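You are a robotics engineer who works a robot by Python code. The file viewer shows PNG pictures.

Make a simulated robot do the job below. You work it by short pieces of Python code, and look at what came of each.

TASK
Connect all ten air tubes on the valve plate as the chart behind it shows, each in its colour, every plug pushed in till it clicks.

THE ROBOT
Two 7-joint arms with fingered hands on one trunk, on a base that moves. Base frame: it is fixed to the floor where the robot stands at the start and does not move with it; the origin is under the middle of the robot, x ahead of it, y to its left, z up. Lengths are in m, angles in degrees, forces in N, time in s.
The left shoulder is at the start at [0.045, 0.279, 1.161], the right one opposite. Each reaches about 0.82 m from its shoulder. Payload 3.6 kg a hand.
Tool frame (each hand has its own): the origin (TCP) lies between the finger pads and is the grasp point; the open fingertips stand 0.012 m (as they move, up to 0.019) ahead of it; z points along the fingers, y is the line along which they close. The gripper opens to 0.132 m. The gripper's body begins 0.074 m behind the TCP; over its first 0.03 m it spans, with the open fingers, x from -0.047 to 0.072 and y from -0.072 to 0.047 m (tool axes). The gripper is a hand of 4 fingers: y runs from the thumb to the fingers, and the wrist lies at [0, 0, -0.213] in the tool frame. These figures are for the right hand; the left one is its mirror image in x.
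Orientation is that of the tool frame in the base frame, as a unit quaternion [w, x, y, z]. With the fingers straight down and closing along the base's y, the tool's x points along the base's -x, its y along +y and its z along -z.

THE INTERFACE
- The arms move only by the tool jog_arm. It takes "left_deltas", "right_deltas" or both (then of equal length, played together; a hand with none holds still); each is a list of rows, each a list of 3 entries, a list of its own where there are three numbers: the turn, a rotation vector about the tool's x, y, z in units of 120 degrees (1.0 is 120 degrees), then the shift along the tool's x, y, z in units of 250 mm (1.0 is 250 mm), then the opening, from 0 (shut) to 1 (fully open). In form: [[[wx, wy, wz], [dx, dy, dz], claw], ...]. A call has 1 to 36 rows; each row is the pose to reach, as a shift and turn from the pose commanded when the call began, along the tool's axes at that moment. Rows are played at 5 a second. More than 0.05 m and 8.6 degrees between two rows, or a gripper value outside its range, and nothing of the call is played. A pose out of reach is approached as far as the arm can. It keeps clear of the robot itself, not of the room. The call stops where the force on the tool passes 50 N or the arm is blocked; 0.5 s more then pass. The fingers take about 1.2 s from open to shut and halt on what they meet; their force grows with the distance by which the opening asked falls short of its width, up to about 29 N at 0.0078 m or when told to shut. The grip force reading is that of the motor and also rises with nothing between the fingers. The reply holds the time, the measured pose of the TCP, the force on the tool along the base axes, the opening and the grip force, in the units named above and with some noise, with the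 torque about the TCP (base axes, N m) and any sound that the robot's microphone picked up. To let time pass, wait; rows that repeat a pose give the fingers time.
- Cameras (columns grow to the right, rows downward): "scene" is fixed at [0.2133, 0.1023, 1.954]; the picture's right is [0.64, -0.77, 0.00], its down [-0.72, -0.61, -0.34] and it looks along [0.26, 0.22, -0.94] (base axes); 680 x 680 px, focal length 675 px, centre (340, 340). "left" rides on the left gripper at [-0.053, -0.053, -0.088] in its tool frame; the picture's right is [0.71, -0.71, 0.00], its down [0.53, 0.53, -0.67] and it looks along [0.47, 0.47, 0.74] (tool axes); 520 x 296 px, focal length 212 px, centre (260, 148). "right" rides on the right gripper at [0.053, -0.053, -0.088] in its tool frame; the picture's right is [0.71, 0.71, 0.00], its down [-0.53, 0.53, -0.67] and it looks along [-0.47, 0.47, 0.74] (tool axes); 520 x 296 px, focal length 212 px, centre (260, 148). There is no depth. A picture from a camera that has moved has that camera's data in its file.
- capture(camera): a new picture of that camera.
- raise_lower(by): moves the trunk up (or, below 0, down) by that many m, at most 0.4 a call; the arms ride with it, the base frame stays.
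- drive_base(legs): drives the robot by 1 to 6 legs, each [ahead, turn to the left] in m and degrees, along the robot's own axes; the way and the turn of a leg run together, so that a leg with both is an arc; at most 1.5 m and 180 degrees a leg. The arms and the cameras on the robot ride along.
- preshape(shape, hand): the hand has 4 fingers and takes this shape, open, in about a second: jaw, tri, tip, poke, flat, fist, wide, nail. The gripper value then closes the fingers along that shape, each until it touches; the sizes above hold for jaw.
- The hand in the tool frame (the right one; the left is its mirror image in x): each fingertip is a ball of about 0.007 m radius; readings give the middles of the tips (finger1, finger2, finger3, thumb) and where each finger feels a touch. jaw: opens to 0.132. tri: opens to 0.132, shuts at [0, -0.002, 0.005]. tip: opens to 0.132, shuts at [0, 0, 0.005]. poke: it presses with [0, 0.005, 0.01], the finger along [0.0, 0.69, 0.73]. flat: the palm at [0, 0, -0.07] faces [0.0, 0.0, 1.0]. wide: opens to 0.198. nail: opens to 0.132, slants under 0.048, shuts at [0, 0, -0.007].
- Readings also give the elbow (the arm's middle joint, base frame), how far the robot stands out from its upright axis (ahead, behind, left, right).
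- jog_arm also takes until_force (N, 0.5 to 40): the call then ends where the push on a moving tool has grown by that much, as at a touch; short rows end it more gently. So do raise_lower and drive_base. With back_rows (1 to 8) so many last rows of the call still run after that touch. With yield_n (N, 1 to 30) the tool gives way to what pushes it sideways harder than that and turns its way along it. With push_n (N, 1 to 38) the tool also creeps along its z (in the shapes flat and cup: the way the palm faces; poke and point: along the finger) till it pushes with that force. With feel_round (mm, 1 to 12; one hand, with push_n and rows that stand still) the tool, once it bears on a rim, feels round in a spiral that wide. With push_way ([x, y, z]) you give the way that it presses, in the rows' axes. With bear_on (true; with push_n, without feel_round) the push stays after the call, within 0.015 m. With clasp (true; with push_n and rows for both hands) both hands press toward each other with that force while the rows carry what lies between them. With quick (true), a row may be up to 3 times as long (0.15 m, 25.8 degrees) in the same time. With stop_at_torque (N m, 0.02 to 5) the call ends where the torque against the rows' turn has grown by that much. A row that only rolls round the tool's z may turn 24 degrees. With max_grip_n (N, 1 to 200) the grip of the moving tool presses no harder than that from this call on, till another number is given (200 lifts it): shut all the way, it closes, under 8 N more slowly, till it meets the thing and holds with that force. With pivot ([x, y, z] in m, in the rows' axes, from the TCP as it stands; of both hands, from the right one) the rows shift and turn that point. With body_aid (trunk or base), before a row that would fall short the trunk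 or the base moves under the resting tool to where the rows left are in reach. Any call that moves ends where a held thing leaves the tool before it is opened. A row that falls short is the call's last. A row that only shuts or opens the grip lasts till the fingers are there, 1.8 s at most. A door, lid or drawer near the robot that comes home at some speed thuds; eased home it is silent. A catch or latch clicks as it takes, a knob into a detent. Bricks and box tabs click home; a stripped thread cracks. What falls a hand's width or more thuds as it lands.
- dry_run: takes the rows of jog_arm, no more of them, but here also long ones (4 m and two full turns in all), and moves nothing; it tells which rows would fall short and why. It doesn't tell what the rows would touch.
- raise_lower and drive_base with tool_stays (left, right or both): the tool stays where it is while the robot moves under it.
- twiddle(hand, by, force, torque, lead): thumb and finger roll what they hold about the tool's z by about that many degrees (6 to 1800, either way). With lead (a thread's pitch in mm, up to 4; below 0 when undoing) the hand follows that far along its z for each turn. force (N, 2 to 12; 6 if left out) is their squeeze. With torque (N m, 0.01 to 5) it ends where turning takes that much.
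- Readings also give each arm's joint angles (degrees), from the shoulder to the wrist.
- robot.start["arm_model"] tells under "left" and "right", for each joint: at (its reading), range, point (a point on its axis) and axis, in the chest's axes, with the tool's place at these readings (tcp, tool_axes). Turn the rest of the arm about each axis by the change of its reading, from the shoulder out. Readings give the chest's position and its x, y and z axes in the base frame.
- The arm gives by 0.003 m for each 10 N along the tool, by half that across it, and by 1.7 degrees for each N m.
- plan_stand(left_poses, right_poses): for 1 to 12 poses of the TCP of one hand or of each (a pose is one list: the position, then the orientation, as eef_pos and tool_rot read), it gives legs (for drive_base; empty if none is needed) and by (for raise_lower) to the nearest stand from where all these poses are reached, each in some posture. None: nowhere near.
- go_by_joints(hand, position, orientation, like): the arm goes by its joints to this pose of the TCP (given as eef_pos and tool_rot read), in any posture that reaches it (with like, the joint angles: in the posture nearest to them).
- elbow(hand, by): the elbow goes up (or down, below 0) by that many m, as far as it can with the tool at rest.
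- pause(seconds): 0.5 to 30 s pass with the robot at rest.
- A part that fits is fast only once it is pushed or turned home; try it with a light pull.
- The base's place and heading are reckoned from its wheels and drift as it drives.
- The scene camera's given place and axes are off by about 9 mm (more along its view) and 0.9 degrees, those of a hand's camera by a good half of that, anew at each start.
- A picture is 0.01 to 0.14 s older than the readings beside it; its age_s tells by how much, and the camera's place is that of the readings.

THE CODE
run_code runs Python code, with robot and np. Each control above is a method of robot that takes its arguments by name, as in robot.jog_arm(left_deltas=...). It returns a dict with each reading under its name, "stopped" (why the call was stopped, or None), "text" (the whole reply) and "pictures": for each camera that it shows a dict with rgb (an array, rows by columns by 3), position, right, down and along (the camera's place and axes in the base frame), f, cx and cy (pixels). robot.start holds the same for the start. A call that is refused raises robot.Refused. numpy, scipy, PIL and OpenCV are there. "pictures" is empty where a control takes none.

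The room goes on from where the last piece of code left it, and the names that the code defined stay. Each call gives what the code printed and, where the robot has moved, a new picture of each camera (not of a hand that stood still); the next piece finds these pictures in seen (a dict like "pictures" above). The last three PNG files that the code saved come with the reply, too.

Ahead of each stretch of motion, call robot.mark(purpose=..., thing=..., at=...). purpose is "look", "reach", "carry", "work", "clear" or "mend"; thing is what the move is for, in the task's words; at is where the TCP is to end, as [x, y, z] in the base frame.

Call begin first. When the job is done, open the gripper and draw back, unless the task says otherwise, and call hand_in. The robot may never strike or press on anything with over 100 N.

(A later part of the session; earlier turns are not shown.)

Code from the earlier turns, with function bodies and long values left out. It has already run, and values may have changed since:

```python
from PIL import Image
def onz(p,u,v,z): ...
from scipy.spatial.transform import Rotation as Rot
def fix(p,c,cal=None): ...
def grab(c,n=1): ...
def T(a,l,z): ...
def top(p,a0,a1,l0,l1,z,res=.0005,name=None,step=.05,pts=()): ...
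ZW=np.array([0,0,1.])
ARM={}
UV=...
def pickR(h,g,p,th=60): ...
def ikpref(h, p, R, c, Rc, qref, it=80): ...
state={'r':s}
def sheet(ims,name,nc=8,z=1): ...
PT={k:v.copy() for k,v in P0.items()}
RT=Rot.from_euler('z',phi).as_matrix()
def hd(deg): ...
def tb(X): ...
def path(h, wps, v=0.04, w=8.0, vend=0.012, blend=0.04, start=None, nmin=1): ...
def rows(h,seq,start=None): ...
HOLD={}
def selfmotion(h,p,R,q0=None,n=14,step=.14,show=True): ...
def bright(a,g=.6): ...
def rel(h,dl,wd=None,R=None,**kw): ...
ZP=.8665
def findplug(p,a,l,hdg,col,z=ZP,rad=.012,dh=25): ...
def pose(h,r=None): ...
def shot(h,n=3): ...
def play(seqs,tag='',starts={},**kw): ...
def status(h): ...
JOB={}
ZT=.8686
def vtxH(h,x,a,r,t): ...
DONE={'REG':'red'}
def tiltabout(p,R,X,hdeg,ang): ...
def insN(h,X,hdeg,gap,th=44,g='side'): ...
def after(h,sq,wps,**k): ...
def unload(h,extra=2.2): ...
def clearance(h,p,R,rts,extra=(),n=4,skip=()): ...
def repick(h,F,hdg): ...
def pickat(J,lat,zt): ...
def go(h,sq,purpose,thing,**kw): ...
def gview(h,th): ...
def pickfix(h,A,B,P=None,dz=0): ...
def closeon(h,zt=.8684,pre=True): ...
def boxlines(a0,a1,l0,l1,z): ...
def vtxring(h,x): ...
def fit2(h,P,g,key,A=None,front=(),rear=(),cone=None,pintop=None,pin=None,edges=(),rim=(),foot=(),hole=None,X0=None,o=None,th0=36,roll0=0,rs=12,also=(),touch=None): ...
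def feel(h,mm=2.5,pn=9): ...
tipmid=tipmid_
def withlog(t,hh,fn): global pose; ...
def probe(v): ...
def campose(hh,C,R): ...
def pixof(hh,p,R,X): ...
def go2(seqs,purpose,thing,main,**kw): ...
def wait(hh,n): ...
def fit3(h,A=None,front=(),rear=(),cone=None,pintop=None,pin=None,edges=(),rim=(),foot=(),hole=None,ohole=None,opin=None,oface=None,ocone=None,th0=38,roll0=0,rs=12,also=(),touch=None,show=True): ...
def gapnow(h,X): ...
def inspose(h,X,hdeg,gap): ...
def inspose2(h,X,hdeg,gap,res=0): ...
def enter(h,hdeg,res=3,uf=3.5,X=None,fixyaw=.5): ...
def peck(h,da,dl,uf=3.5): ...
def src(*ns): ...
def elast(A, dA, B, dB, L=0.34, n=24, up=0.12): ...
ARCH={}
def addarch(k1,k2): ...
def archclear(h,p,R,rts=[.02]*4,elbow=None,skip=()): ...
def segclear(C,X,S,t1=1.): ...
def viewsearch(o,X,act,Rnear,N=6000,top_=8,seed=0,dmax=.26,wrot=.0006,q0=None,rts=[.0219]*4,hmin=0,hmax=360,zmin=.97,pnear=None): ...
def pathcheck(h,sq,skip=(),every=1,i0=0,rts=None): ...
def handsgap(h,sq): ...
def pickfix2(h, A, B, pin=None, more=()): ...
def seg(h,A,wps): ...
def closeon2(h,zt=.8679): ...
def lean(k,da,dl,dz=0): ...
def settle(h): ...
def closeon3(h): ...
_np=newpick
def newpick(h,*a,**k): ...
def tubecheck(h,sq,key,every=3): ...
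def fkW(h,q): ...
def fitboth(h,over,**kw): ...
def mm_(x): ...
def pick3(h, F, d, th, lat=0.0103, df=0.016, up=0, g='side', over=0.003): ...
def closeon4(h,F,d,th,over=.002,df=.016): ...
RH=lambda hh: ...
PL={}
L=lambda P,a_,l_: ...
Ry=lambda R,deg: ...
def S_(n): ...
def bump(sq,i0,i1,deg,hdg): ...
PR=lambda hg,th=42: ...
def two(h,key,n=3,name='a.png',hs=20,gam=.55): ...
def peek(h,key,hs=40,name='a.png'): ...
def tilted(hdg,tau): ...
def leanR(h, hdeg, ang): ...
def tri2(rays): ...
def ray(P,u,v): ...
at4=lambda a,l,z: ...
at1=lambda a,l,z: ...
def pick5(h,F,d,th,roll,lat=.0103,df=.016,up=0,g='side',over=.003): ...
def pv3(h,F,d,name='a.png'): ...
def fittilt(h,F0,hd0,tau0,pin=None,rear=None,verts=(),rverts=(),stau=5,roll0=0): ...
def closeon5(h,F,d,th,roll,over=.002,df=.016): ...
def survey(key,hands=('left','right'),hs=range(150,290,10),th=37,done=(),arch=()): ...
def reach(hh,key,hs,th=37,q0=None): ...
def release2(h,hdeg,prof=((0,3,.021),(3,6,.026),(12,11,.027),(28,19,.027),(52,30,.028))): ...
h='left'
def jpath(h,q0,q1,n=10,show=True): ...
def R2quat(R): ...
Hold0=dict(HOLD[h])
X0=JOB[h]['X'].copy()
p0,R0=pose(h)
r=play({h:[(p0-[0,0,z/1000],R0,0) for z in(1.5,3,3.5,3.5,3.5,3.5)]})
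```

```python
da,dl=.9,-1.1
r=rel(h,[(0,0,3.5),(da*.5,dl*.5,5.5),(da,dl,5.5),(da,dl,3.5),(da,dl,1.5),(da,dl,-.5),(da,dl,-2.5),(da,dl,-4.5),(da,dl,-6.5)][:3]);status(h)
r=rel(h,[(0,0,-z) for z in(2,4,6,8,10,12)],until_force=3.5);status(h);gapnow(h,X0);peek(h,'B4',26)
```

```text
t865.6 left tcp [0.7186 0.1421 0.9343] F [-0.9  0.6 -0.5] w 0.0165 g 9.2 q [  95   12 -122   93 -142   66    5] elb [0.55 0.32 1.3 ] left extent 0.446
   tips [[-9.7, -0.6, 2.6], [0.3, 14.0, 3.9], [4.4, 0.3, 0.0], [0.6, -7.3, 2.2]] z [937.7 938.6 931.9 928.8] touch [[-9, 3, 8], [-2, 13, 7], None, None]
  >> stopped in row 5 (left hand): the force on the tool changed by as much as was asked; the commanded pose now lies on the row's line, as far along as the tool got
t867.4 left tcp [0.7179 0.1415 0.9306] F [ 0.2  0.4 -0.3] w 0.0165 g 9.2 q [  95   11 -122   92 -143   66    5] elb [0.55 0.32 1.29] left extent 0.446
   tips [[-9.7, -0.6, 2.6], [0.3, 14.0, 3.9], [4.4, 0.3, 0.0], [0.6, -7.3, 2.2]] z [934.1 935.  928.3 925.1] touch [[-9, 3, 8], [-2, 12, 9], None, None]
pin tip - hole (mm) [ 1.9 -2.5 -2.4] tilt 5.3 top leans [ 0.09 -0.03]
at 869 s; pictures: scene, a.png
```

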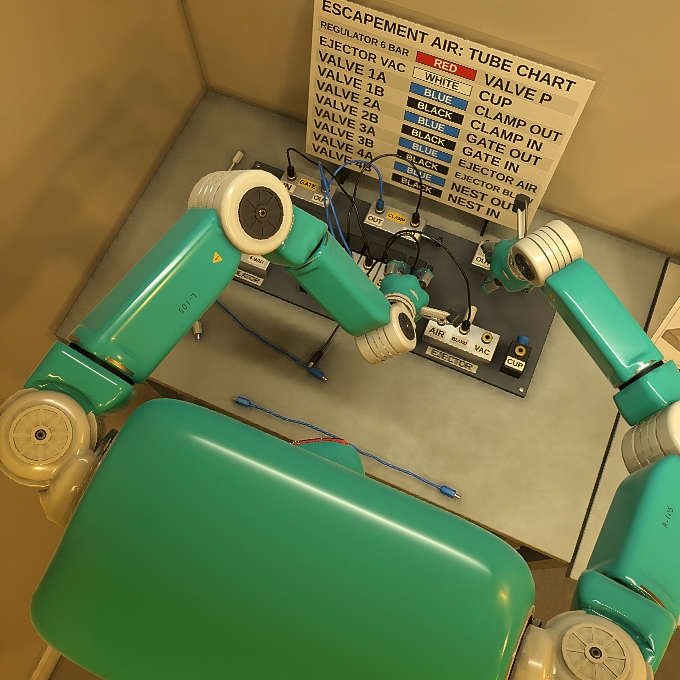

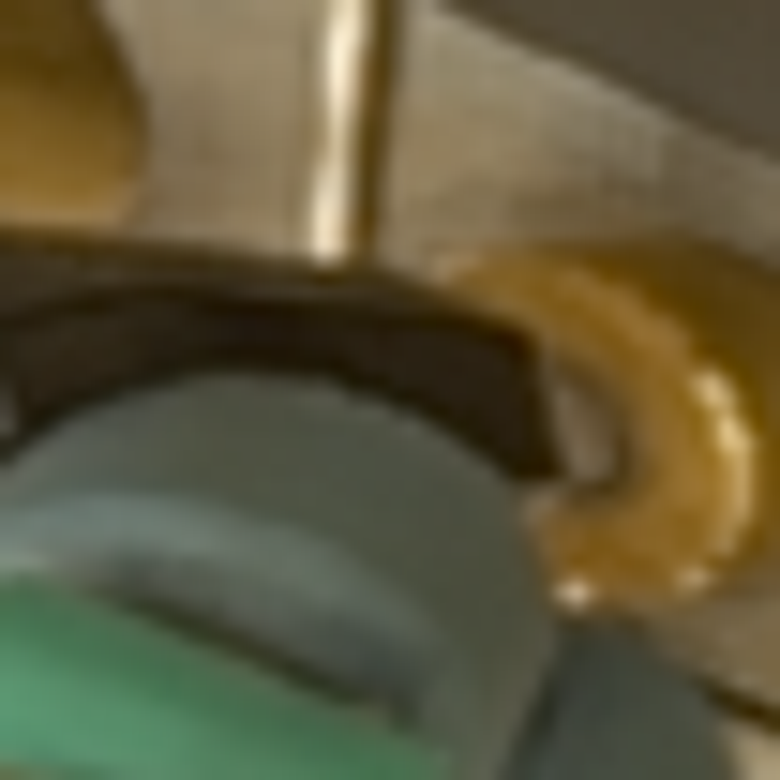

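```python
two(h,'B4',n=4,hs=36,gam=.5)
```

```text
at 872 s; pictures: a.png
```

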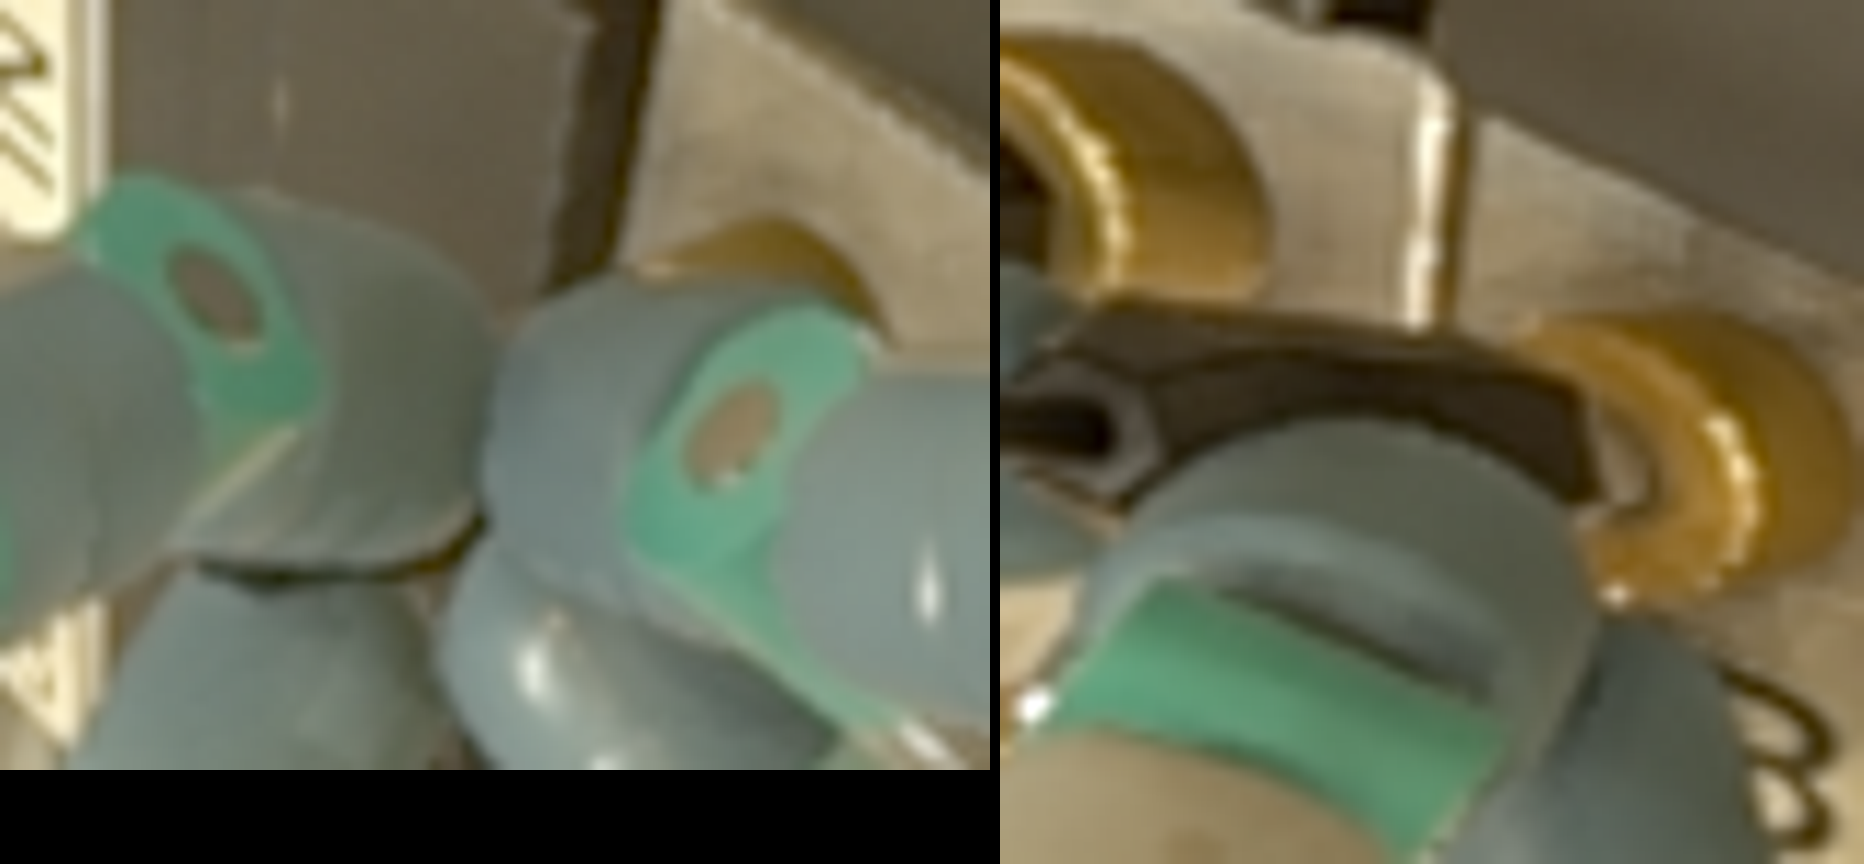

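```python
J=JOB[h];Po=J['Po'];go_=J['go']
Xo=onz(Po,*go_(600,455),PT['B4'][2]);print('hole',tb(Xo)-tb(PT['B4']))
for hz in(.027,.029,.031):
    Rr=onz(Po,*go_(97,420),Xo[2]+hz);v=tb(Rr-Xo)/hz;print(hz,v.round(3),'toward az35 %.1f deg, toward az305 %.1f deg'%(np.degrees(v@tb(hd(35))),np.degrees(v@tb(hd(305)))))
tips=np.array(state['r']['left_fingertips']);p0,R0=pose(h);print([tb(p0+R0@t-X0).round(4) for t in tips])
```

```text
hole [-0.0024 -0.0003  0.    ]
0.027 [0.206 0.065 1.   ] toward az35 11.8 deg, toward az305 3.7 deg
0.029 [ 0.237 -0.011  1.   ] toward az35 10.7 deg, toward az305 8.3 deg
0.031 [ 0.263 -0.078  1.   ] toward az35 9.8 deg, toward az305 12.3 deg
[array([-0.0015, -0.0112,  0.0265]), array([-0.0004,  0.0065,  0.0274]), array([-0.0107, -0.0018,  0.0207]), array([-0.0098, -0.0099,  0.0176])]
at 872 s; pictures: none, as the robot has not moved
```

```python
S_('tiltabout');p0,R0=pose(h);c=X0+T(0,-.0005,0)
def about(p,R,c,vec):Q=Rot.from_rotvec(vec).as_matrix();return c+Q@(p-c),Q@R
ax=np.cross(ZW,hd(183))   # turning about this tips the top toward the hand
seq=[]
for f in(.5,1):
    p,R=about(p0,R0,c,np.radians(7*f)*ax-np.radians(2*f)*hd(0));seq.append((p-[0,0,.0005*f],R,0))
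print(tb(p-p0).round(4),clearance(h,p-[0,0,.008],R,[.011,.013,.002,.006],skip=('B4',)))
seq+=[(p-[0,0,z/1000],R,0) for z in(2.5,4.5,6.5,8.5,10.5,12.5)]
r=play({h:seq},until_force=10,max_grip_n=22);status(h);two(h,'B4',n=3,hs=36,gam=.5)
```

```text
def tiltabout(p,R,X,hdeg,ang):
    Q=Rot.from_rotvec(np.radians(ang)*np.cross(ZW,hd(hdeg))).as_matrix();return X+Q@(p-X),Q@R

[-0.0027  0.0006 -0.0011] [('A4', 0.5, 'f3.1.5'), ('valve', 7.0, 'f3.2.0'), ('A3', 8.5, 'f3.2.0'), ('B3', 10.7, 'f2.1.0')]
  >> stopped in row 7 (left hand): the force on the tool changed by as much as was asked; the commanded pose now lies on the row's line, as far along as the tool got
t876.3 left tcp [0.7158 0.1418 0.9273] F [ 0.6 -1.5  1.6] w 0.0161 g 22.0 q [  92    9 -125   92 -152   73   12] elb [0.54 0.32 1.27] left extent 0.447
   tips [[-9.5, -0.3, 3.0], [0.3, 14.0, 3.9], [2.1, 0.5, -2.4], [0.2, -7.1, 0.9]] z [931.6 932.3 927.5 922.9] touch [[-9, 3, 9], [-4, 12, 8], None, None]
at 878 s; pictures: scene, left, a.png
```

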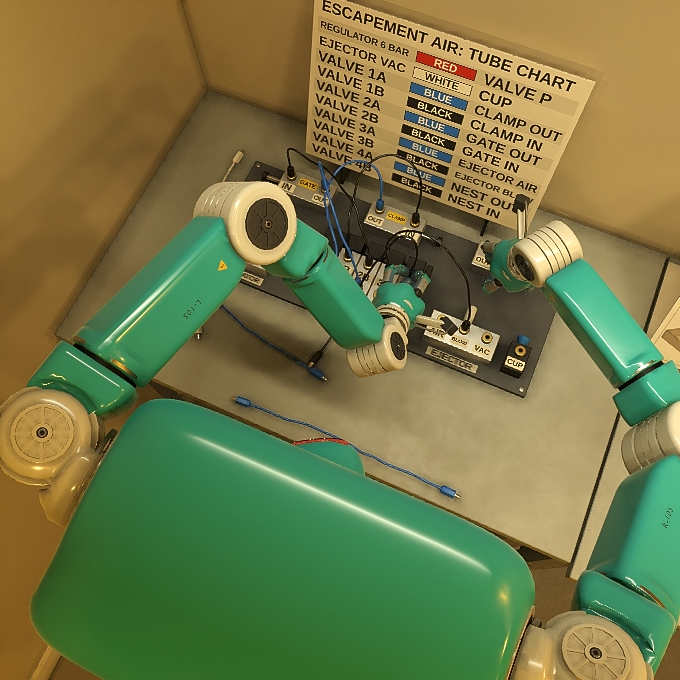

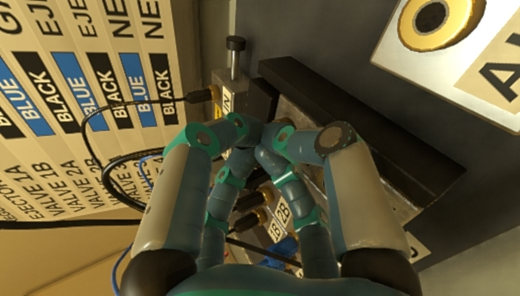

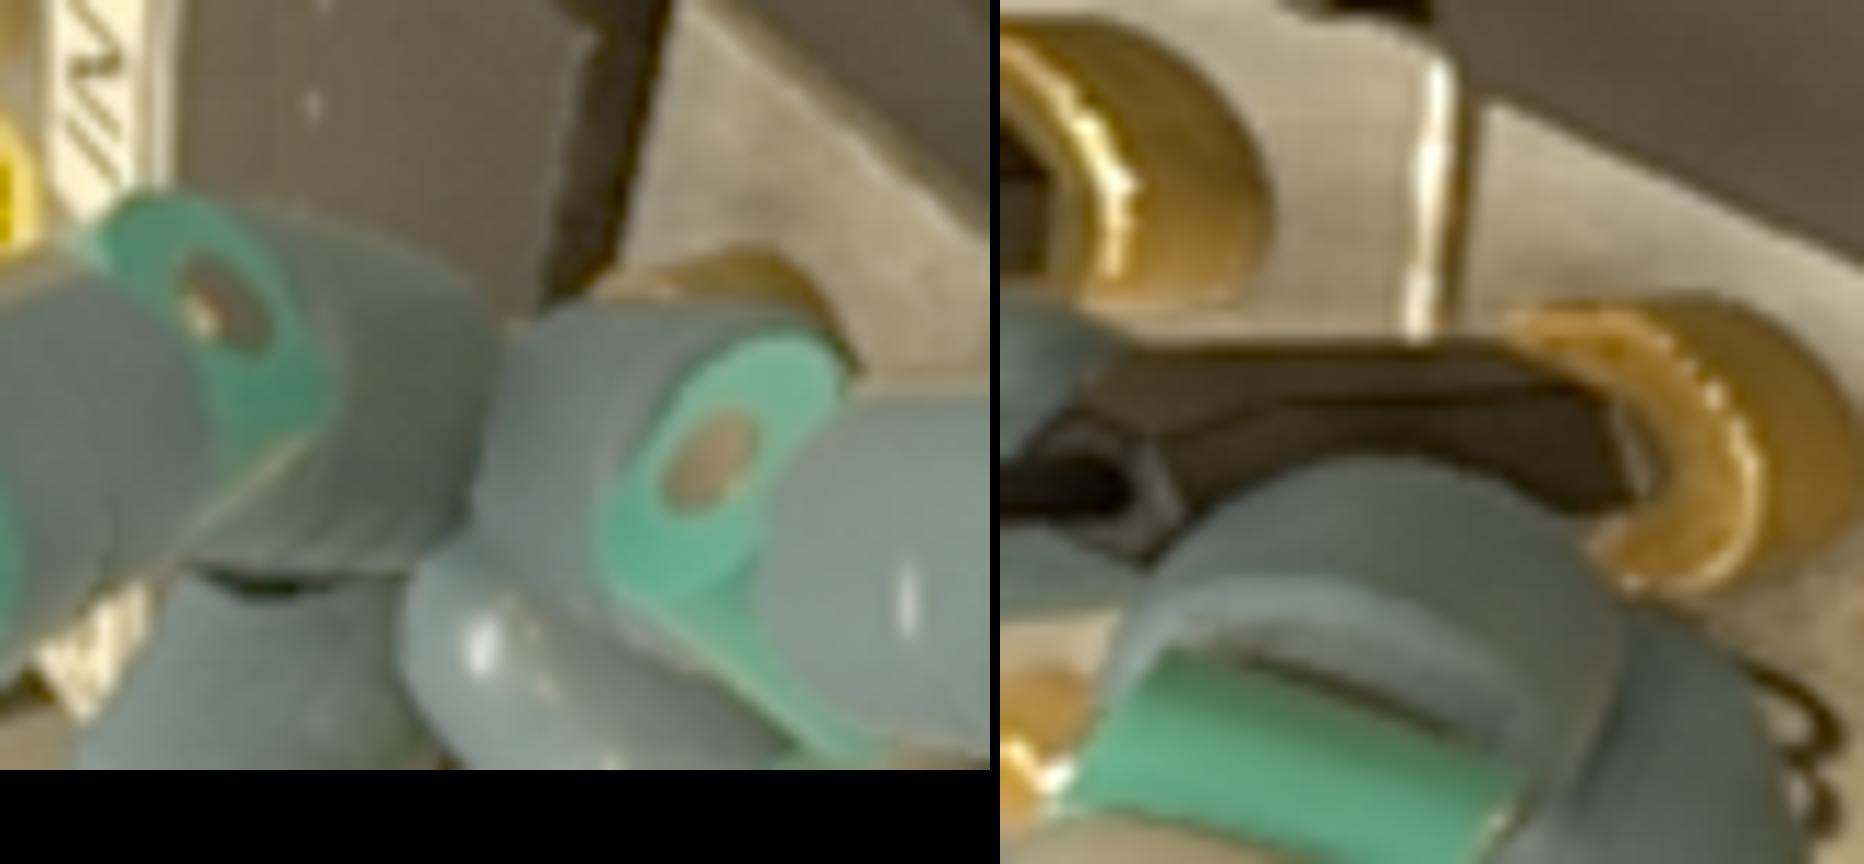

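```python
J=JOB[h];Po=J['Po'];go_=J['go'];Xo=onz(Po,*go_(603,445),PT['B4'][2])
for hz in(.025,.027):Rr=onz(Po,*go_(105,490),Xo[2]+hz);v=tb(Rr-Xo)/hz;print(hz,v.round(3))
p0,R0=pose(h);um,zm,wm=tipmid(h);m=p0+R0@(um*UV[h,'side']+zm*ZW);seq=[]
for k,z in enumerate(np.linspace(0,15.5,7)[1:]):
    f=min(1,(k+1)/3);p,R=tiltabout(p0,R0,m,183,-5*f);seq.append((p+T(-.0008,.0008,0)*f-[0,0,z/1000],R,0))
print(clearance(h,p+T(-.0008,.0008,-.006),R,[.011,.013,.002,.006],skip=('B4',)))
r=play({h:seq},until_force=25,max_grip_n=26);status(h)
if 'snap' in str(r.get('heard')):
    DONE['B4']='black';unload(h)
peek(h,'B4',36)
```

```text
0.025 [0.002 0.123 1.   ]
0.027 [0.053 0.036 1.   ]
[('A4', 3.2, 'f3.1.5'), ('valve', 9.7, 'f3.1.0'), ('B3', 9.9, 'f2.1.0'), ('A3', 10.6, 'f3.2.0')]
  >> heard snap
t881.8 left tcp [0.714  0.1426 0.9199] F [-1.6 -0.7 17.6] w 0.016 g 25.8 q [  92   11 -124   92 -148   69    9] elb [0.55 0.32 1.28] left extent 0.446
   tips [[-9.5, -0.3, 3.0], [0.3, 14.0, 3.9], [1.5, 0.0, -2.1], [0.2, -7.1, 0.9]] z [923.7 924.3 920.2 915.6] touch [[-9, 2, 8], [-2, 12, 8], None, None]
t882.8 left tcp [0.7142 0.143  0.9204] F [ 1.9 -1.9 -0.7] w 0.0159 g 25.8 q [  93   11 -123   92 -148   68    9] elb [0.55 0.32 1.28] left extent 0.446
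   tips [[-9.5, -0.3, 3.0], [0.3, 14.0, 3.9], [1.5, 0.0, -2.1], [0.2, -7.1, 0.9]] z [924.1 924.7 920.8 916.2] touch [[-10, 3, 8], [-3, 12, 8], None, None]
at 884 s; pictures: scene, left, a.png
```

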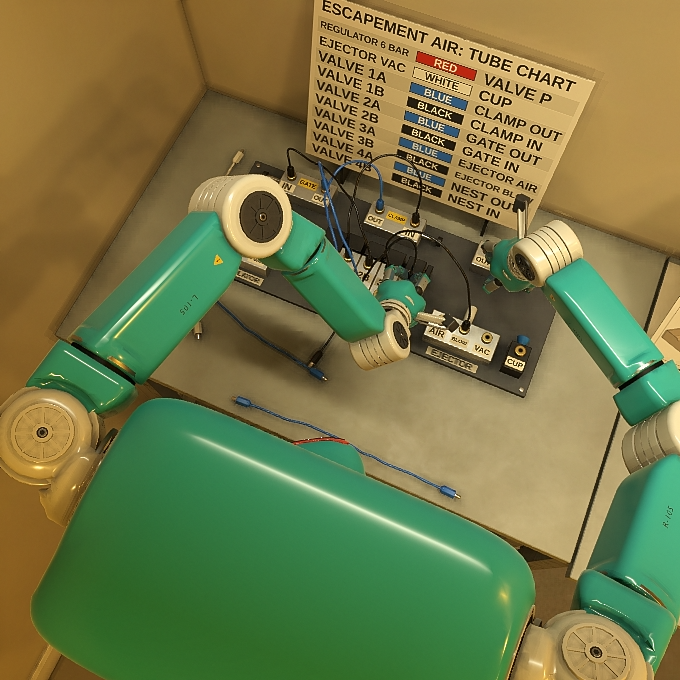

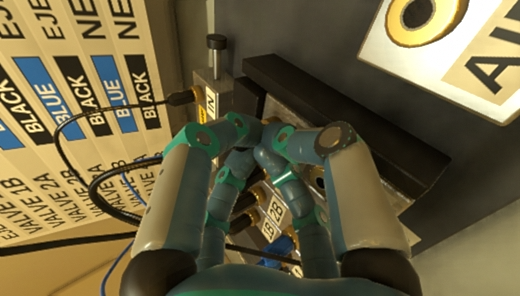

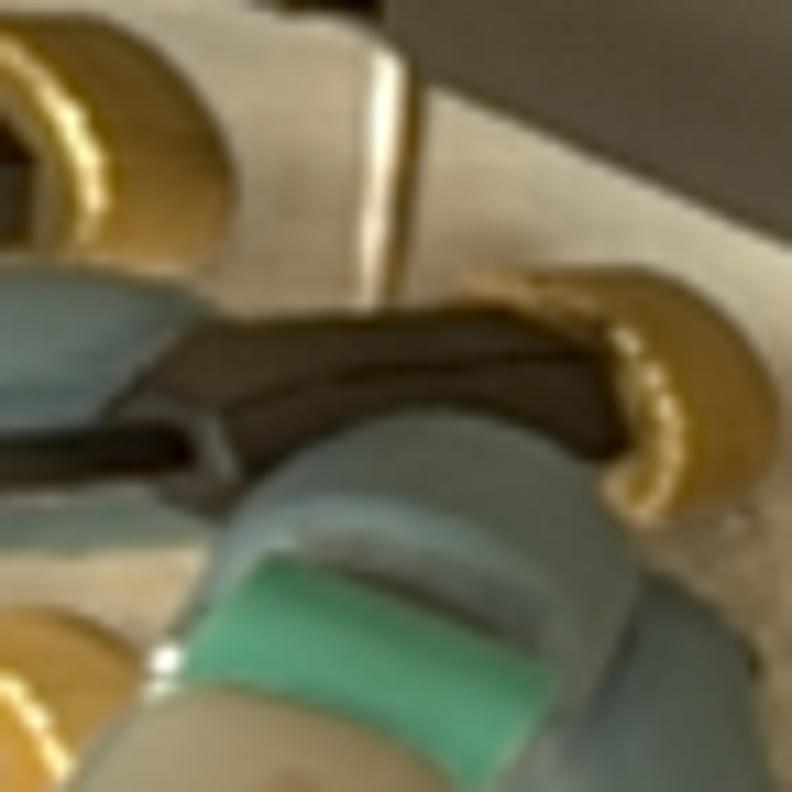

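```python
sc=fix(grab('scene',4),'scene');im=top(sc,.46,.66,.13,.37,ZP,res=.0002,step=.02);Image.fromarray(bright(im,.7)).save('a.png')
P=fix(shot('right',3),'right');Image.fromarray(bright(np.asarray(P['rgb']),.8)).resize((1560,888),Image.BICUBIC).save('b.png')
```

```text
at 889 s; pictures: a.png, b.png
```

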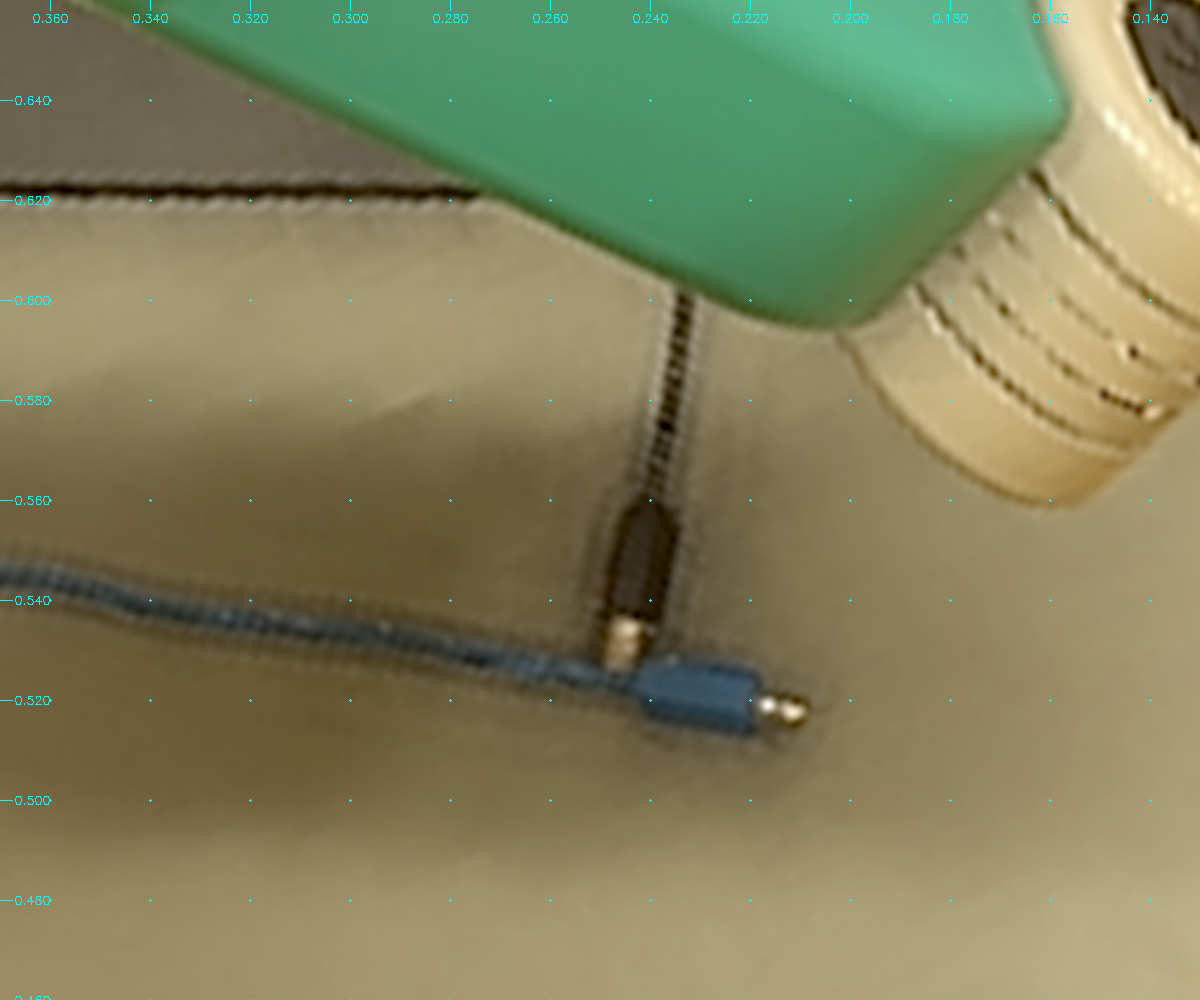

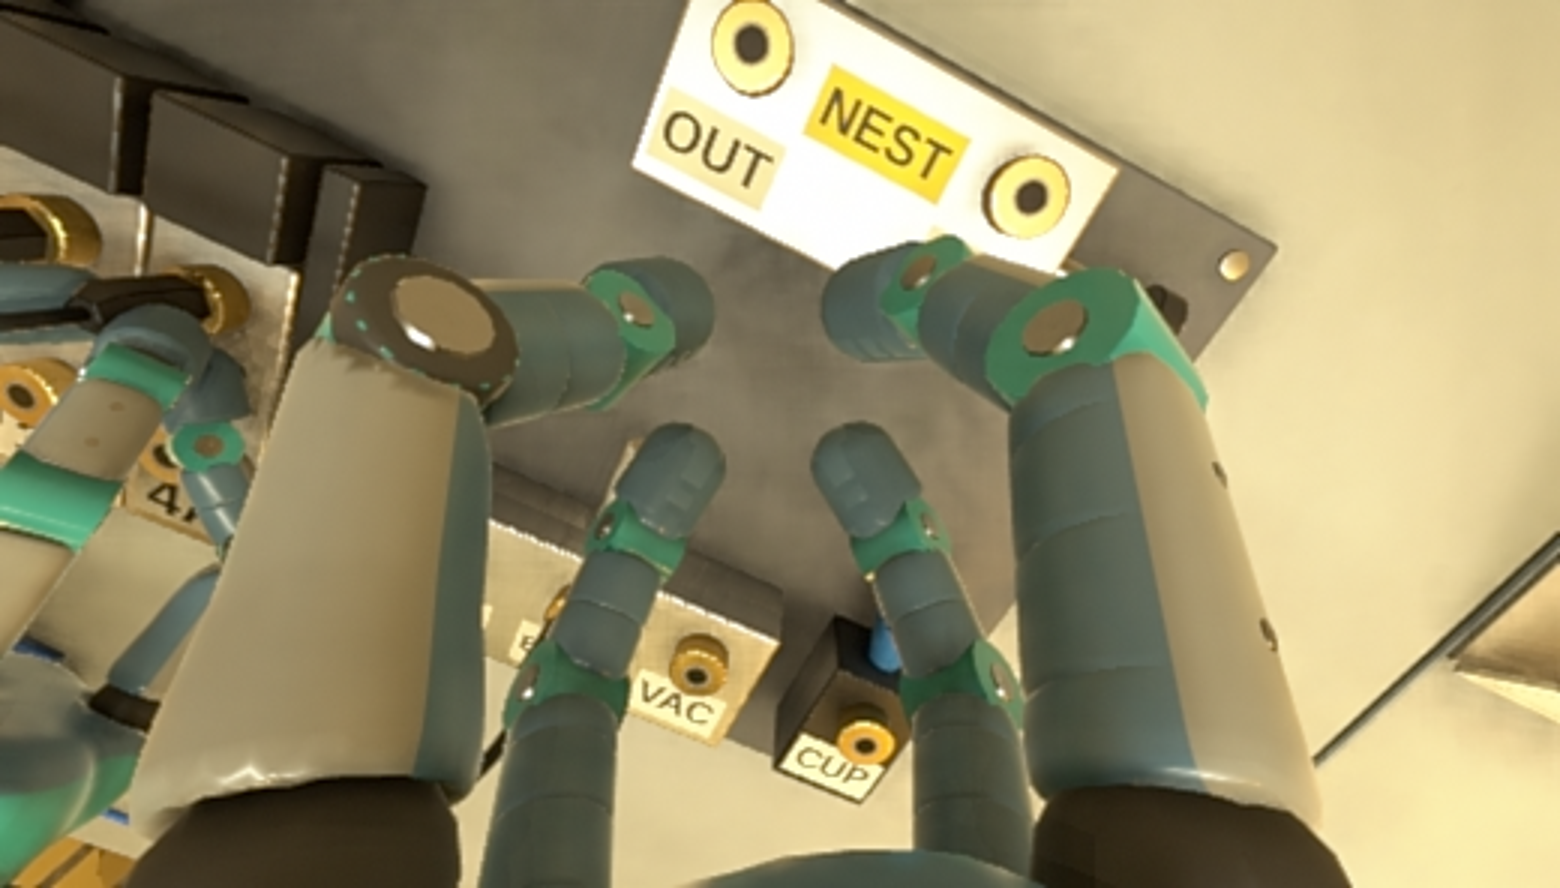

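```python
h='left';rr=state['r'];c_=np.array(rr['chest position']);Rc_=np.array(rr['chest axes']).T;qL=np.array(rr['left_joint angles'])
F_,t_,v1=findplug(sc,.425,-.044,268,'blue');PL['bl3R']=(F_,t_);F_,t_,v2=findplug(sc,.427,.324,91,'blue');PL['bl3L']=(F_,t_);sheet([v1,v2],'a.png',2)
Jt=_np(h,*PL['bl3R'],44);pk=pickat(Jt,.0155,ZT+.005);Rk=Jt['R']
for q0_ in([85,15,-105,100,45,-25,-90],[85,15,-105,100,-135,25,90]):
    q,e,P_=ikpref(h,pk,Rk,c_,Rc_,np.array(q0_,float),60);print('bl3R',q.round(),round(e,4));o=selfmotion(h,pk,Rk,q,n=8)
for key,hs in(('A4',(190,200)),('NO',(200,210,220)),('NI',(195,210,225))):
    for hg in hs:
        p_,R_=insN(h,PT[key],hg,0,37);q,e,P_=ikpref(h,p_,R_,c_,Rc_,np.array([90.,10,-110,80,-140,65,5]),60)
        print(key,hg,q.round(),round(e,4),tb(P_[3]).round(2),archclear(h,p_,R_,[.013,.013,.004,.006],P_[3])[:1])
```

```text
plug face [ 0.4252 -0.0542  0.8665] heading 268.0 fit 0.91
plug face [0.4267 0.3332 0.8665] heading 92.0 fit 0.89
bl3R [  68.   11. -104.  105.   26.  -32.  -89.] 0.0
   [  38.   12.  -79.  105.   37.  -51. -133.] [0.429 0.395 1.038] 35
   [  47.   13.  -86.  105.   37.  -45. -123.] [0.462 0.392 1.068] 36
   [  54.   14.  -93.  105.   35.  -40. -112.] [0.49  0.383 1.099] 37
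   [  62.   13.  -99.  105.   31.  -36. -101.] [0.51  0.369 1.129] 36
   [  71.   11. -107.  105.   23.  -30.  -83.] [0.529 0.345 1.171] 34
   [  77.    9. -111.  105.   16.  -28.  -70.] [0.536 0.327 1.195] 32
   [  82.    6. -115.  104.    9.  -27.  -58.] [0.539 0.309 1.216] 29
   [  86.    4. -119.  104.    2.  -26.  -45.] [0.539 0.291 1.235] 27
bl3R [  68.   11. -104.  105. -154.   32.   91.] 0.0
   [  38.   12.  -79.  105. -143.   51.   47.] [0.429 0.395 1.038] 21
   [  47.   13.  -86.  105. -143.   45.   57.] [0.463 0.392 1.068] 21
   [  54.   14.  -93.  105. -145.   40.   68.] [0.49  0.383 1.099] 19
   [  62.   13.  -99.  105. -149.   36.   79.] [0.51  0.369 1.13 ] 15
   [  71.   11. -107.  105. -157.   30.   97.] [0.529 0.345 1.171] 7
   [  77.    9. -111.  105. -164.   28.  110.] [0.536 0.327 1.195] 0
   [  82.    6. -115.  104. -171.   27.  122.] [0.539 0.309 1.216] -7
   [  86.    4. -119.  104. -178.   26.  135.] [0.539 0.291 1.235] -14
A4 190 [  86.   12. -115.   99. -149.   86.    3.] 0.0 [0.55 0.33 1.25] [('A2-GO', 50, 'f2.1.2')]
A4 200 [  85.    7. -113.   92. -141.   90.    6.] 0.0 [0.54 0.31 1.24] [('B3-BLOW', 36, 'cam')]
NO 200 [  79.  -17. -110.   19. -131.   62.  -32.] 0.0474 [0.48 0.2  1.18] [('B3-BLOW', 16, 'palm')]
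NO 210 [  81.  -16. -108.   19. -129.   72.  -27.] 0.0902 [0.48 0.2  1.19] [('B3-BLOW', 35, 'palm')]
NO 220 [  83.  -16. -107.   19. -126.   81.  -22.] 0.1208 [0.49 0.2  1.2 ] [('B3-BLOW', 50, 'palm')]
NI 195 [  81.  -17. -110.   19. -131.   63.  -33.] 0.1216 [0.48 0.2  1.19] [('B3-BLOW', 58, 'palm')]
NI 210 [  83.  -16. -108.   19. -128.   77.  -26.] 0.1725 [0.49 0.2  1.2 ] [('B3-BLOW', 79, 'forearm')]
NI 225 [  86.  -16. -106.   19. -124.   89.  -19.] 0.2082 [0.49 0.19 1.22] [('B3-BLOW', 88, 'forearm')]
at 889 s; pictures: a.png
```

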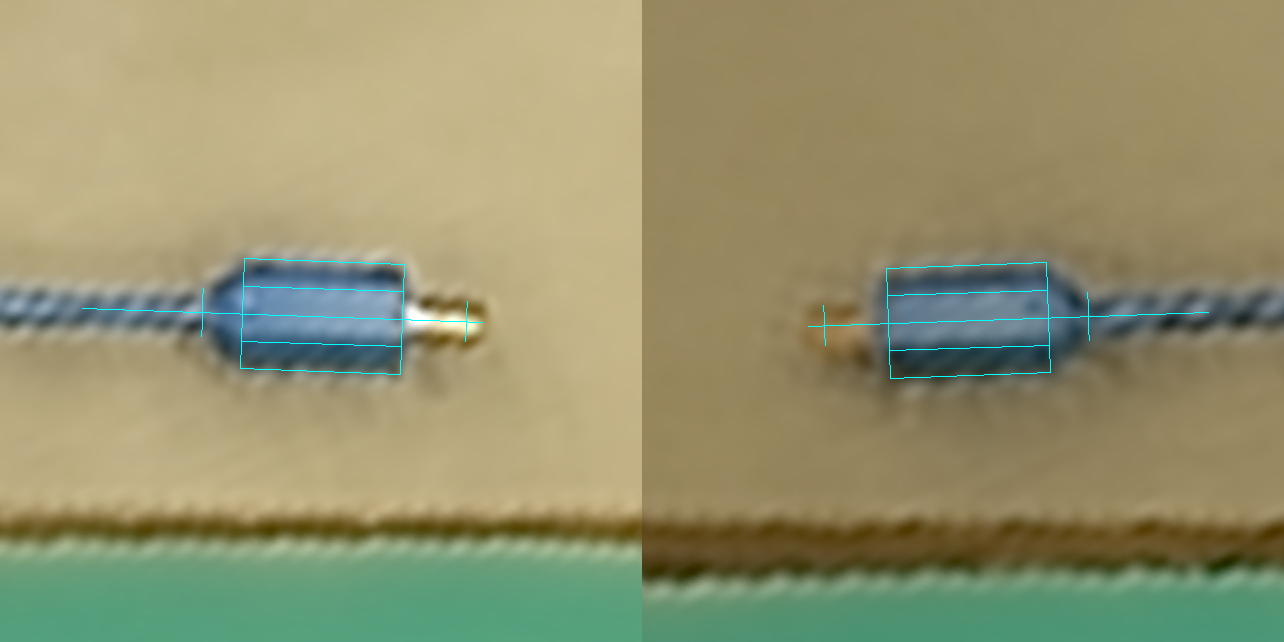

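```python
h='right';print(np.degrees(ARM[h]['rng']).round().tolist())
def post(h,p,R,seeds,lab):
    for q0_ in seeds:
        q,e,P_=ikpref(h,p,R,c_,Rc_,np.array(q0_,float),60)
        if e>.002:print(lab,'no',round(e,3));continue
        o=selfmotion(h,p,R,q,n=12,show=False);s=[]
        for zt in(1.13,1.19,1.25):
            a,b,m=min(o,key=lambda z:abs(z[1][2]-zt));s.append('%s z%.2f m%d'%(a.round().astype(int).tolist(),b[2],m))
        print(lab,' | '.join(s))
A_=[70,25,-85,80,-130,35,-60];B_=[70,25,-85,80,50,-35,110]
for key,hs in(('A4',(195,205,220)),('NO',(215,230,250,265)),('NI',(215,230,250))):
    for hg in hs:post(h,*insN(h,PT[key],hg,0,37),[A_,B_] if key!='A4' else [A_],'%s %d'%(key,hg))
old=JOB['right']
for nm,F,hg,th in[('bl3L',*PL['bl3L'],44),('blue tr right',T(.47,-.015,ZP),222,24),('blue tr left',T(.465,.30,ZP),140,24),('black tr',T(.537,.244,ZP),160,30)]:
    Jt=_np(h,F,hg,th);post(h,pickat(Jt,.0155,ZT+.005),Jt['R'],[[70,5,-85,80,-100,55,-30],[70,5,-85,80,30,-30,60]],nm)
JOB['right']=old
```

```text
[[-66.0, 170.0], [-23.0, 147.0], [-147.0, 147.0], [2.0, 144.0], [-164.0, 164.0], [-115.0, 115.0], [-172.0, 172.0]]
A4 195 no 0.011
A4 205 no 0.033
A4 220 no 0.038
NO 215 [53, 29, -66, 74, -148, 31, -98] z1.13 m16 | [66, 32, -88, 74, -156, 23, -69] z1.19 m8 | [82, 28, -115, 74, -181, 19, -20] z1.25 m-16
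NO 215 [53, 29, -65, 74, 32, -31, 81] z1.13 m51 | [68, 32, -91, 74, 22, -23, 116] z1.19 m54 | [82, 29, -115, 74, 0, -19, 160] z1.25 m12
NO 230 [76, 31, -105, 66, -209, -1, -10] z1.23 m-44 | [76, 31, -105, 66, -209, -1, -10] z1.23 m-44 | [82, 29, -118, 66, -93, -7, -116] z1.25 m29
NO 230 [76, 31, -106, 66, -27, 1, 168] z1.23 m4 | [76, 31, -106, 66, -27, 1, 168] z1.23 m4 | [81, 30, -115, 66, 84, 5, 65] z1.25 m31
NO 250 [61, 24, -65, 42, -237, -41, -28] z1.15 m-72 | [70, 26, -92, 43, -201, -35, -41] z1.19 m-36 | [88, 11, -162, 42, -105, -47, -77] z1.25 m-14
NO 250 [55, 19, -44, 42, -79, 49, 156] z1.13 m15 | [69, 26, -91, 43, -21, 35, 139] z1.19 m32 | [86, 15, -151, 42, 63, 43, 105] z1.24 m-4
NO 265 no 0.222
NO 265 no 0.023
NI 215 [49, 37, -62, 78, -139, 28, -109] z1.13 m24 | [63, 41, -87, 79, -153, 19, -75] z1.19 m11 | [78, 39, -112, 78, -188, 16, -19] z1.25 m-24
NI 215 [48, 37, -61, 78, 41, -28, 70] z1.13 m59 | [63, 41, -86, 79, 28, -19, 104] z1.19 m60 | [78, 39, -111, 78, -8, -16, 159] z1.25 m12
NI 230 [68, 41, -94, 69, -228, -8, -3] z1.21 m-63 | [68, 41, -94, 69, -228, -8, -3] z1.21 m-63 | [79, 38, -115, 69, -126, -9, -90] z1.25 m32
NI 230 [68, 41, -94, 69, -46, 8, 175] z1.21 m-3 | [68, 41, -94, 69, -46, 8, 175] z1.21 m-3 | [79, 38, -115, 69, 56, 9, 89] z1.25 m31
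NI 250 [58, 31, -62, 44, -234, -46, -33] z1.15 m-70 | [67, 33, -90, 44, -200, -40, -46] z1.19 m-35 | [87, 18, -163, 44, -106, -53, -80] z1.25 m-16
NI 250 [53, 27, -46, 44, -71, 52, 151] z1.13 m21 | [67, 33, -90, 44, -20, 40, 134] z1.19 m37 | [85, 21, -153, 44, 62, 49, 102] z1.25 m-5
bl3L [65, -3, -97, 87, -141, 34, 75] z1.13 m20 | [78, -5, -107, 87, -148, 25, 100] z1.19 m15 | [88, -9, -115, 87, -162, 20, 125] z1.23 m2
bl3L [65, -3, -97, 87, 39, -33, -104] z1.13 m20 | [81, -6, -110, 87, 28, -23, -73] z1.20 m16 | [94, -12, -119, 86, 6, -19, -35] z1.25 m11
blue tr right [59, 23, -82, 99, -102, 98, -88] z1.14 m17 | [71, 23, -95, 99, -93, 85, -86] z1.19 m30 | [82, 21, -108, 99, -83, 71, -87] z1.24 m39
blue tr right [57, 23, -80, 99, 76, -100, 91] z1.13 m15 | [69, 23, -93, 99, 86, -87, 94] z1.18 m28 | [84, 20, -110, 99, 99, -69, 93] z1.25 m37
blue tr left [62, -15, -73, 56, -104, 73, -19] z1.13 m8 | [80, -13, -96, 56, -72, 54, -20] z1.19 m10 | [95, -17, -117, 55, -36, 42, -33] z1.25 m5
blue tr left [62, -15, -72, 56, 75, -73, 160] z1.13 m8 | [80, -13, -96, 56, 108, -55, 160] z1.19 m10 | [95, -17, -117, 55, 144, -42, 148] z1.25 m5
black tr [66, -27, -17, 17, -142, 91, -72] z1.16 m-4 | [84, -23, -128, 18, -18, 74, -75] z1.19 m0 | [86, -25, -144, 17, -1, 74, -78] z1.19 m-1
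black tr [65, -28, -11, 17, 32, -91, 107] z1.16 m-5 | [83, -23, -128, 18, 161, -74, 105] z1.19 m0 | [85, -24, -138, 17, 173, -74, 103] z1.19 m-8
at 889 s; pictures: none, as the robot has not moved
```

```python
for hg in(160,170,180):post('right',*insN('right',PT['A4'],hg,0,37),[[80,5,-105,90,-145,80,-15]],'A4 %d'%hg)
for hg in(230,240):post('right',*insN('right',PT['A4'],hg,0,37),[B_],'A4 %d'%hg)
ARCH['B4','tr']=elast(PT['B4']+[0,0,.0237],ZW,T(.5605,.240,.8675),hd(350));print((ARCH['B4','tr']@RT)[::3].round(3))
Rs=[pickR('left','side',hd(a_),t_) for a_ in(90,120,150,180) for t_ in(-35,-10,15)]
for hg in(172,):
    act=insN('right',PT['A4'],hg,.008,37)
    c5=viewsearch('left',PT['A4'],act,Rs,N=14000,hmin=60,hmax=170,q0=qL,pnear=T(.56,.38,.98),dmax=.30,seed=3,top_=10,wrot=.0002)
```

```text
A4 160 [63, -8, -84, 68, -169, 99, -24] z1.13 m-4 | [76, -8, -99, 68, -148, 94, -11] z1.18 m15 | [93, -13, -118, 68, -124, 81, 3] z1.25 m9
A4 170 [62, -1, -86, 78, -172, 95, -28] z1.12 m-7 | [76, -2, -100, 78, -153, 90, -13] z1.19 m10 | [91, -7, -115, 78, -136, 80, 0] z1.25 m16
A4 180 [61, 5, -87, 86, -174, 89, -33] z1.12 m-9 | [76, 3, -102, 86, -158, 84, -16] z1.19 m5 | [92, -2, -117, 85, -144, 76, -1] z1.26 m20
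A4 230 [55, 28, -80, 97, 16, -38, 100] z1.13 m46 | [71, 28, -99, 97, 6, -35, 130] z1.20 m42 | [82, 25, -113, 97, -4, -35, 154] z1.25 m17
A4 240 [54, 30, -77, 94, 33, -29, 77] z1.13 m50 | [69, 31, -96, 94, 15, -22, 113] z1.19 m50 | [83, 27, -114, 94, -13, -22, 156] z1.25 m15
[[0.727 0.147 0.93 ]
 [0.726 0.158 0.971]
 [0.717 0.187 1.   ]
 [0.699 0.224 1.002]
 [0.676 0.25  0.979]
 [0.654 0.258 0.944]
 [0.631 0.252 0.909]
 [0.6   0.243 0.881]
 [0.56  0.24  0.868]]
31 candidates {'B1-CI': 2, 'chart': 9, 'B1': 1, 'B2': 1, 'B2-GI': 3, 'A2-GO': 4, 'REG-P': 3, 'A1-CO': 8}
at 889 s; pictures: none, as the robot has not moved
```

```python
Rs=[pickR('left','side',hd(a_),t_) for a_ in(60,90,120,150,180,210) for t_ in(-55,-30,-5,20)]
act=insN('right',PT['A4'],172,.008,37)
c5=viewsearch('left',PT['A4'],act,Rs,N=16000,hmin=100,hmax=165,q0=qL,pnear=T(.56,.38,.98),dmax=.38,seed=4,top_=8,wrot=.0002)
tr_=ARCH.pop(('B4','tr'))
for key,hg in(('NO',218),('NI',225)):
    act=insN('right',PT[key],hg,.008,37);print(key)
    c_v=viewsearch('left',PT[key],act,Rs,N=12000,hmin=70,hmax=190,q0=qL,pnear=T(.62,.22,1.08),dmax=.38,seed=4,top_=8,wrot=.0002);globals()['cv'+key]=c_v
ARCH['B4','tr']=tr_
```

```text
0 candidates {}
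NO
0 cost 0.302 az 93 el 53 d 0.260 rot 73 [392.  45.] tcp [0.771 0.174 1.019] z [ 0.19 -0.12 -0.98] ('chart', 39.1, 'cam') ('B3-BLOW', 14, 'f3.2.0') [ 101   27 -113   71  -67   48   21] [0.55 0.38 1.36]
1 cost 0.480 az 136 el 43 d 0.368 rot 18 [43. 87.] tcp [0.737 0.254 1.103] z [ 0.3   0.27 -0.92] ('chart', 114.5, 'f2.2.0') ('B1-CI', 45, 'f2.0.0') [ 118   33 -121   90  -78   61 -151] [0.52 0.39 1.45]
2 cost 0.652 az 137 el 46 d 0.369 rot 29 [266.  41.] tcp [0.722 0.211 1.087] z [ 0.4  -0.68 -0.61] ('chart', 125.2, 'f2.1.0') ('A2-GO', 34, 'f3.1.2') [ 101   58 -119  107 -146    0  -34] [0.49 0.54 1.39]
329 candidates {'chart': 213, 'CO': 2, 'CI': 2, 'A1-CO': 14, 'B1-CI': 32, 'GO': 1, 'B3-BLOW': 12, 'B1': 3, 'B2-GI': 6, 'B3': 2, 'B2': 2, 'A2-GO': 11, 'ik': 25, 'REG-P': 1}
NI
0 cost 0.303 az 137 el 44 d 0.258 rot 25 [26. 40.] tcp [0.8   0.129 1.041] z [ 0.37  0.26 -0.89] ('chart', 52.0, 'f2.1.0') ('B3-BLOW', 15, 'cam') [ 105    6 -116   50  -79   66 -153] [0.54 0.27 1.34]
1 cost 0.373 az 132 el 53 d 0.237 rot 26 [192.  34.] tcp [0.789 0.09  0.996] z [ 0.06 -0.49 -0.87] ('chart', 43.4, 'f2.2.0') ('B3-BLOW', 29, 'f4.2.8') [  90   18 -106   47  -39   47 -145] [0.56 0.35 1.28]
2 cost 0.375 az 130 el 39 d 0.362 rot 11 [48. 92.] tcp [0.71  0.206 1.04 ] z [-0.13 -0.14 -0.98] ('B2', 94.4, 'f3.0.0') ('A2-GO', 15, 'f3.1.0') [ 103   33 -115   74  -47   60 -158] [0.54 0.41 1.38]
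3 cost 0.387 az 118 el 51 d 0.359 rot 30 [93. 42.] tcp [0.75  0.191 1.075] z [-0.3  -0.34 -0.89] ('chart', 25.1, 'palm') ('B1-CI', 29, 'f3.1.5') [  96   24 -109   40  -30   82 -159] [0.56 0.37 1.33]
4 cost 0.404 az 123 el 33 d 0.361 rot 85 [152.  50.] tcp [0.655 0.134 1.042] z [ 0.37 -0.93 -0.06] ('A2', 79.2, 'f2.2.0') ('B3-BLOW', 21, 'f1.1.0') [  44   49  -71  105 -142  -11   15] [0.44 0.57 1.14]
5 cost 0.448 az 132 el 54 d 0.301 rot 14 [177.  32.] tcp [0.784 0.119 1.06 ] z [ 0.06 -0.31 -0.95] ('chart', 49.2, 'f2.2.0') ('B3-BLOW', 27, 'f4.1.2') [ 101   21 -110   54  -44   56 -156] [0.55 0.35 1.35]
6 cost 0.480 az 135 el 48 d 0.354 rot 8 [133.  42.] tcp [0.745 0.159 1.089] z [ 0.1  -0.15 -0.98] ('chart', 91.8, 'f2.2.0') ('B3-BLOW', 34, 'f4.0.0') [ 111   30 -114   75  -53   53 -151] [0.54 0.38 1.41]
7 cost 0.515 az 138 el 41 d 0.378 rot 10 [125.  70.] tcp [0.699 0.176 1.075] z [ 0.1  -0.21 -0.97] ('B3', 130.3, 'f3.0.0') ('B3-BLOW', 27, 'f1.0.0') [ 112   37 -117   91  -57   44 -143] [0.53 0.42 1.43]
383 candidates {'chart': 222, 'B1-CI': 10, 'B1': 1, 'B3-BLOW': 57, 'ik': 41, 'B4': 3, 'A2-GO': 10, 'B2': 1, 'B3': 1, 'REG-P': 2, 'B2-GI': 2, 'A1-CO': 3, 'A2': 1}
at 889 s; pictures: none, as the robot has not moved
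```

```python
pl0,Rl0=pose('left');pr0,Rr0=pose('right')
Lpark=after('left',release2('left',190),[(T(.56,.2,1.05),leanR('left',178,22),.03),(T(.56,.46,1.05),pickR('left','side',hd(135),20),.03)])
def dry2(sR,lab):
    n=30;ii=lambda s,m:[s[int(round(i))] for i in np.linspace(0,len(s)-1,m)]
    L=ii(Lpark,10)+[Lpark[-1]]*26;Rr=[(pr0,Rr0,.03)]*6+ii(sR,30)
    print(lab,robot.dry_run(left_deltas=rows('left',L),right_deltas=rows('right',Rr))['text'].split('\n')[0][:260])
out=[(T(.75,-.05,.985),Rr0,.03),(T(.66,-.07,1.0),Rr0,.03)]
old=JOB['right']
for F,hg,th in[(T(.465,.30,ZP),140,24),(T(.45,.26,ZP),150,24),(T(.465,.30,ZP),135,30),(T(.537,.244,ZP),125,40),(T(.537,.244,ZP),140,36)]:
    Jt=_np('right',F,hg,th);pk_=pickat(Jt,.0155,ZT+.005);dry2(path('right',out+[(T(.53,.08,1.0),Jt['R'],.03),(pk_+[0,0,.05],Jt['R'],.03),(pk_,Jt['R'],.03)]),'pick %s %d %d'%(tb(F)[:2].round(3),hg,th))
JOB['right']=old
for hg in(190,200):
    p_,R_=insN('right',PT['A4'],hg,0,37);dry2(path('right',out+[(T(.60,.10,1.0),R_,.03),(p_+[0,0,.03],R_,.03),(p_-[0,0,.008],R_,.03)]),'A4 %d'%hg)
```

```text
pick [0.465 0.3  ] 140 24 right hand would fall short: row 31, 32, 33, 34, 35, 36 (row 31: the arm would meet the robot's body; short by 0.009 m and 0.0 degrees; the last pose is in reach with the trunk moved by -0.45 m; with body_aid the robot looks for a place from which the rows are
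pick [0.45 0.26] 150 24 every row is in reach
pick [0.465 0.3  ] 135 30 right hand would fall short: row 36 (row 36: the arm would meet the robot's body; short by 0.012 m and 0.0 degrees; the last pose is in reach with the trunk moved by -0.4 m; with body_aid the robot looks for a place from which the rows are in reach)
pick [0.537 0.244] 125 40 every row is in reach
pick [0.537 0.244] 140 36 every row is in reach
A4 190 every row is in reach
A4 200 every row is in reach
at 892 s; pictures: scene
```

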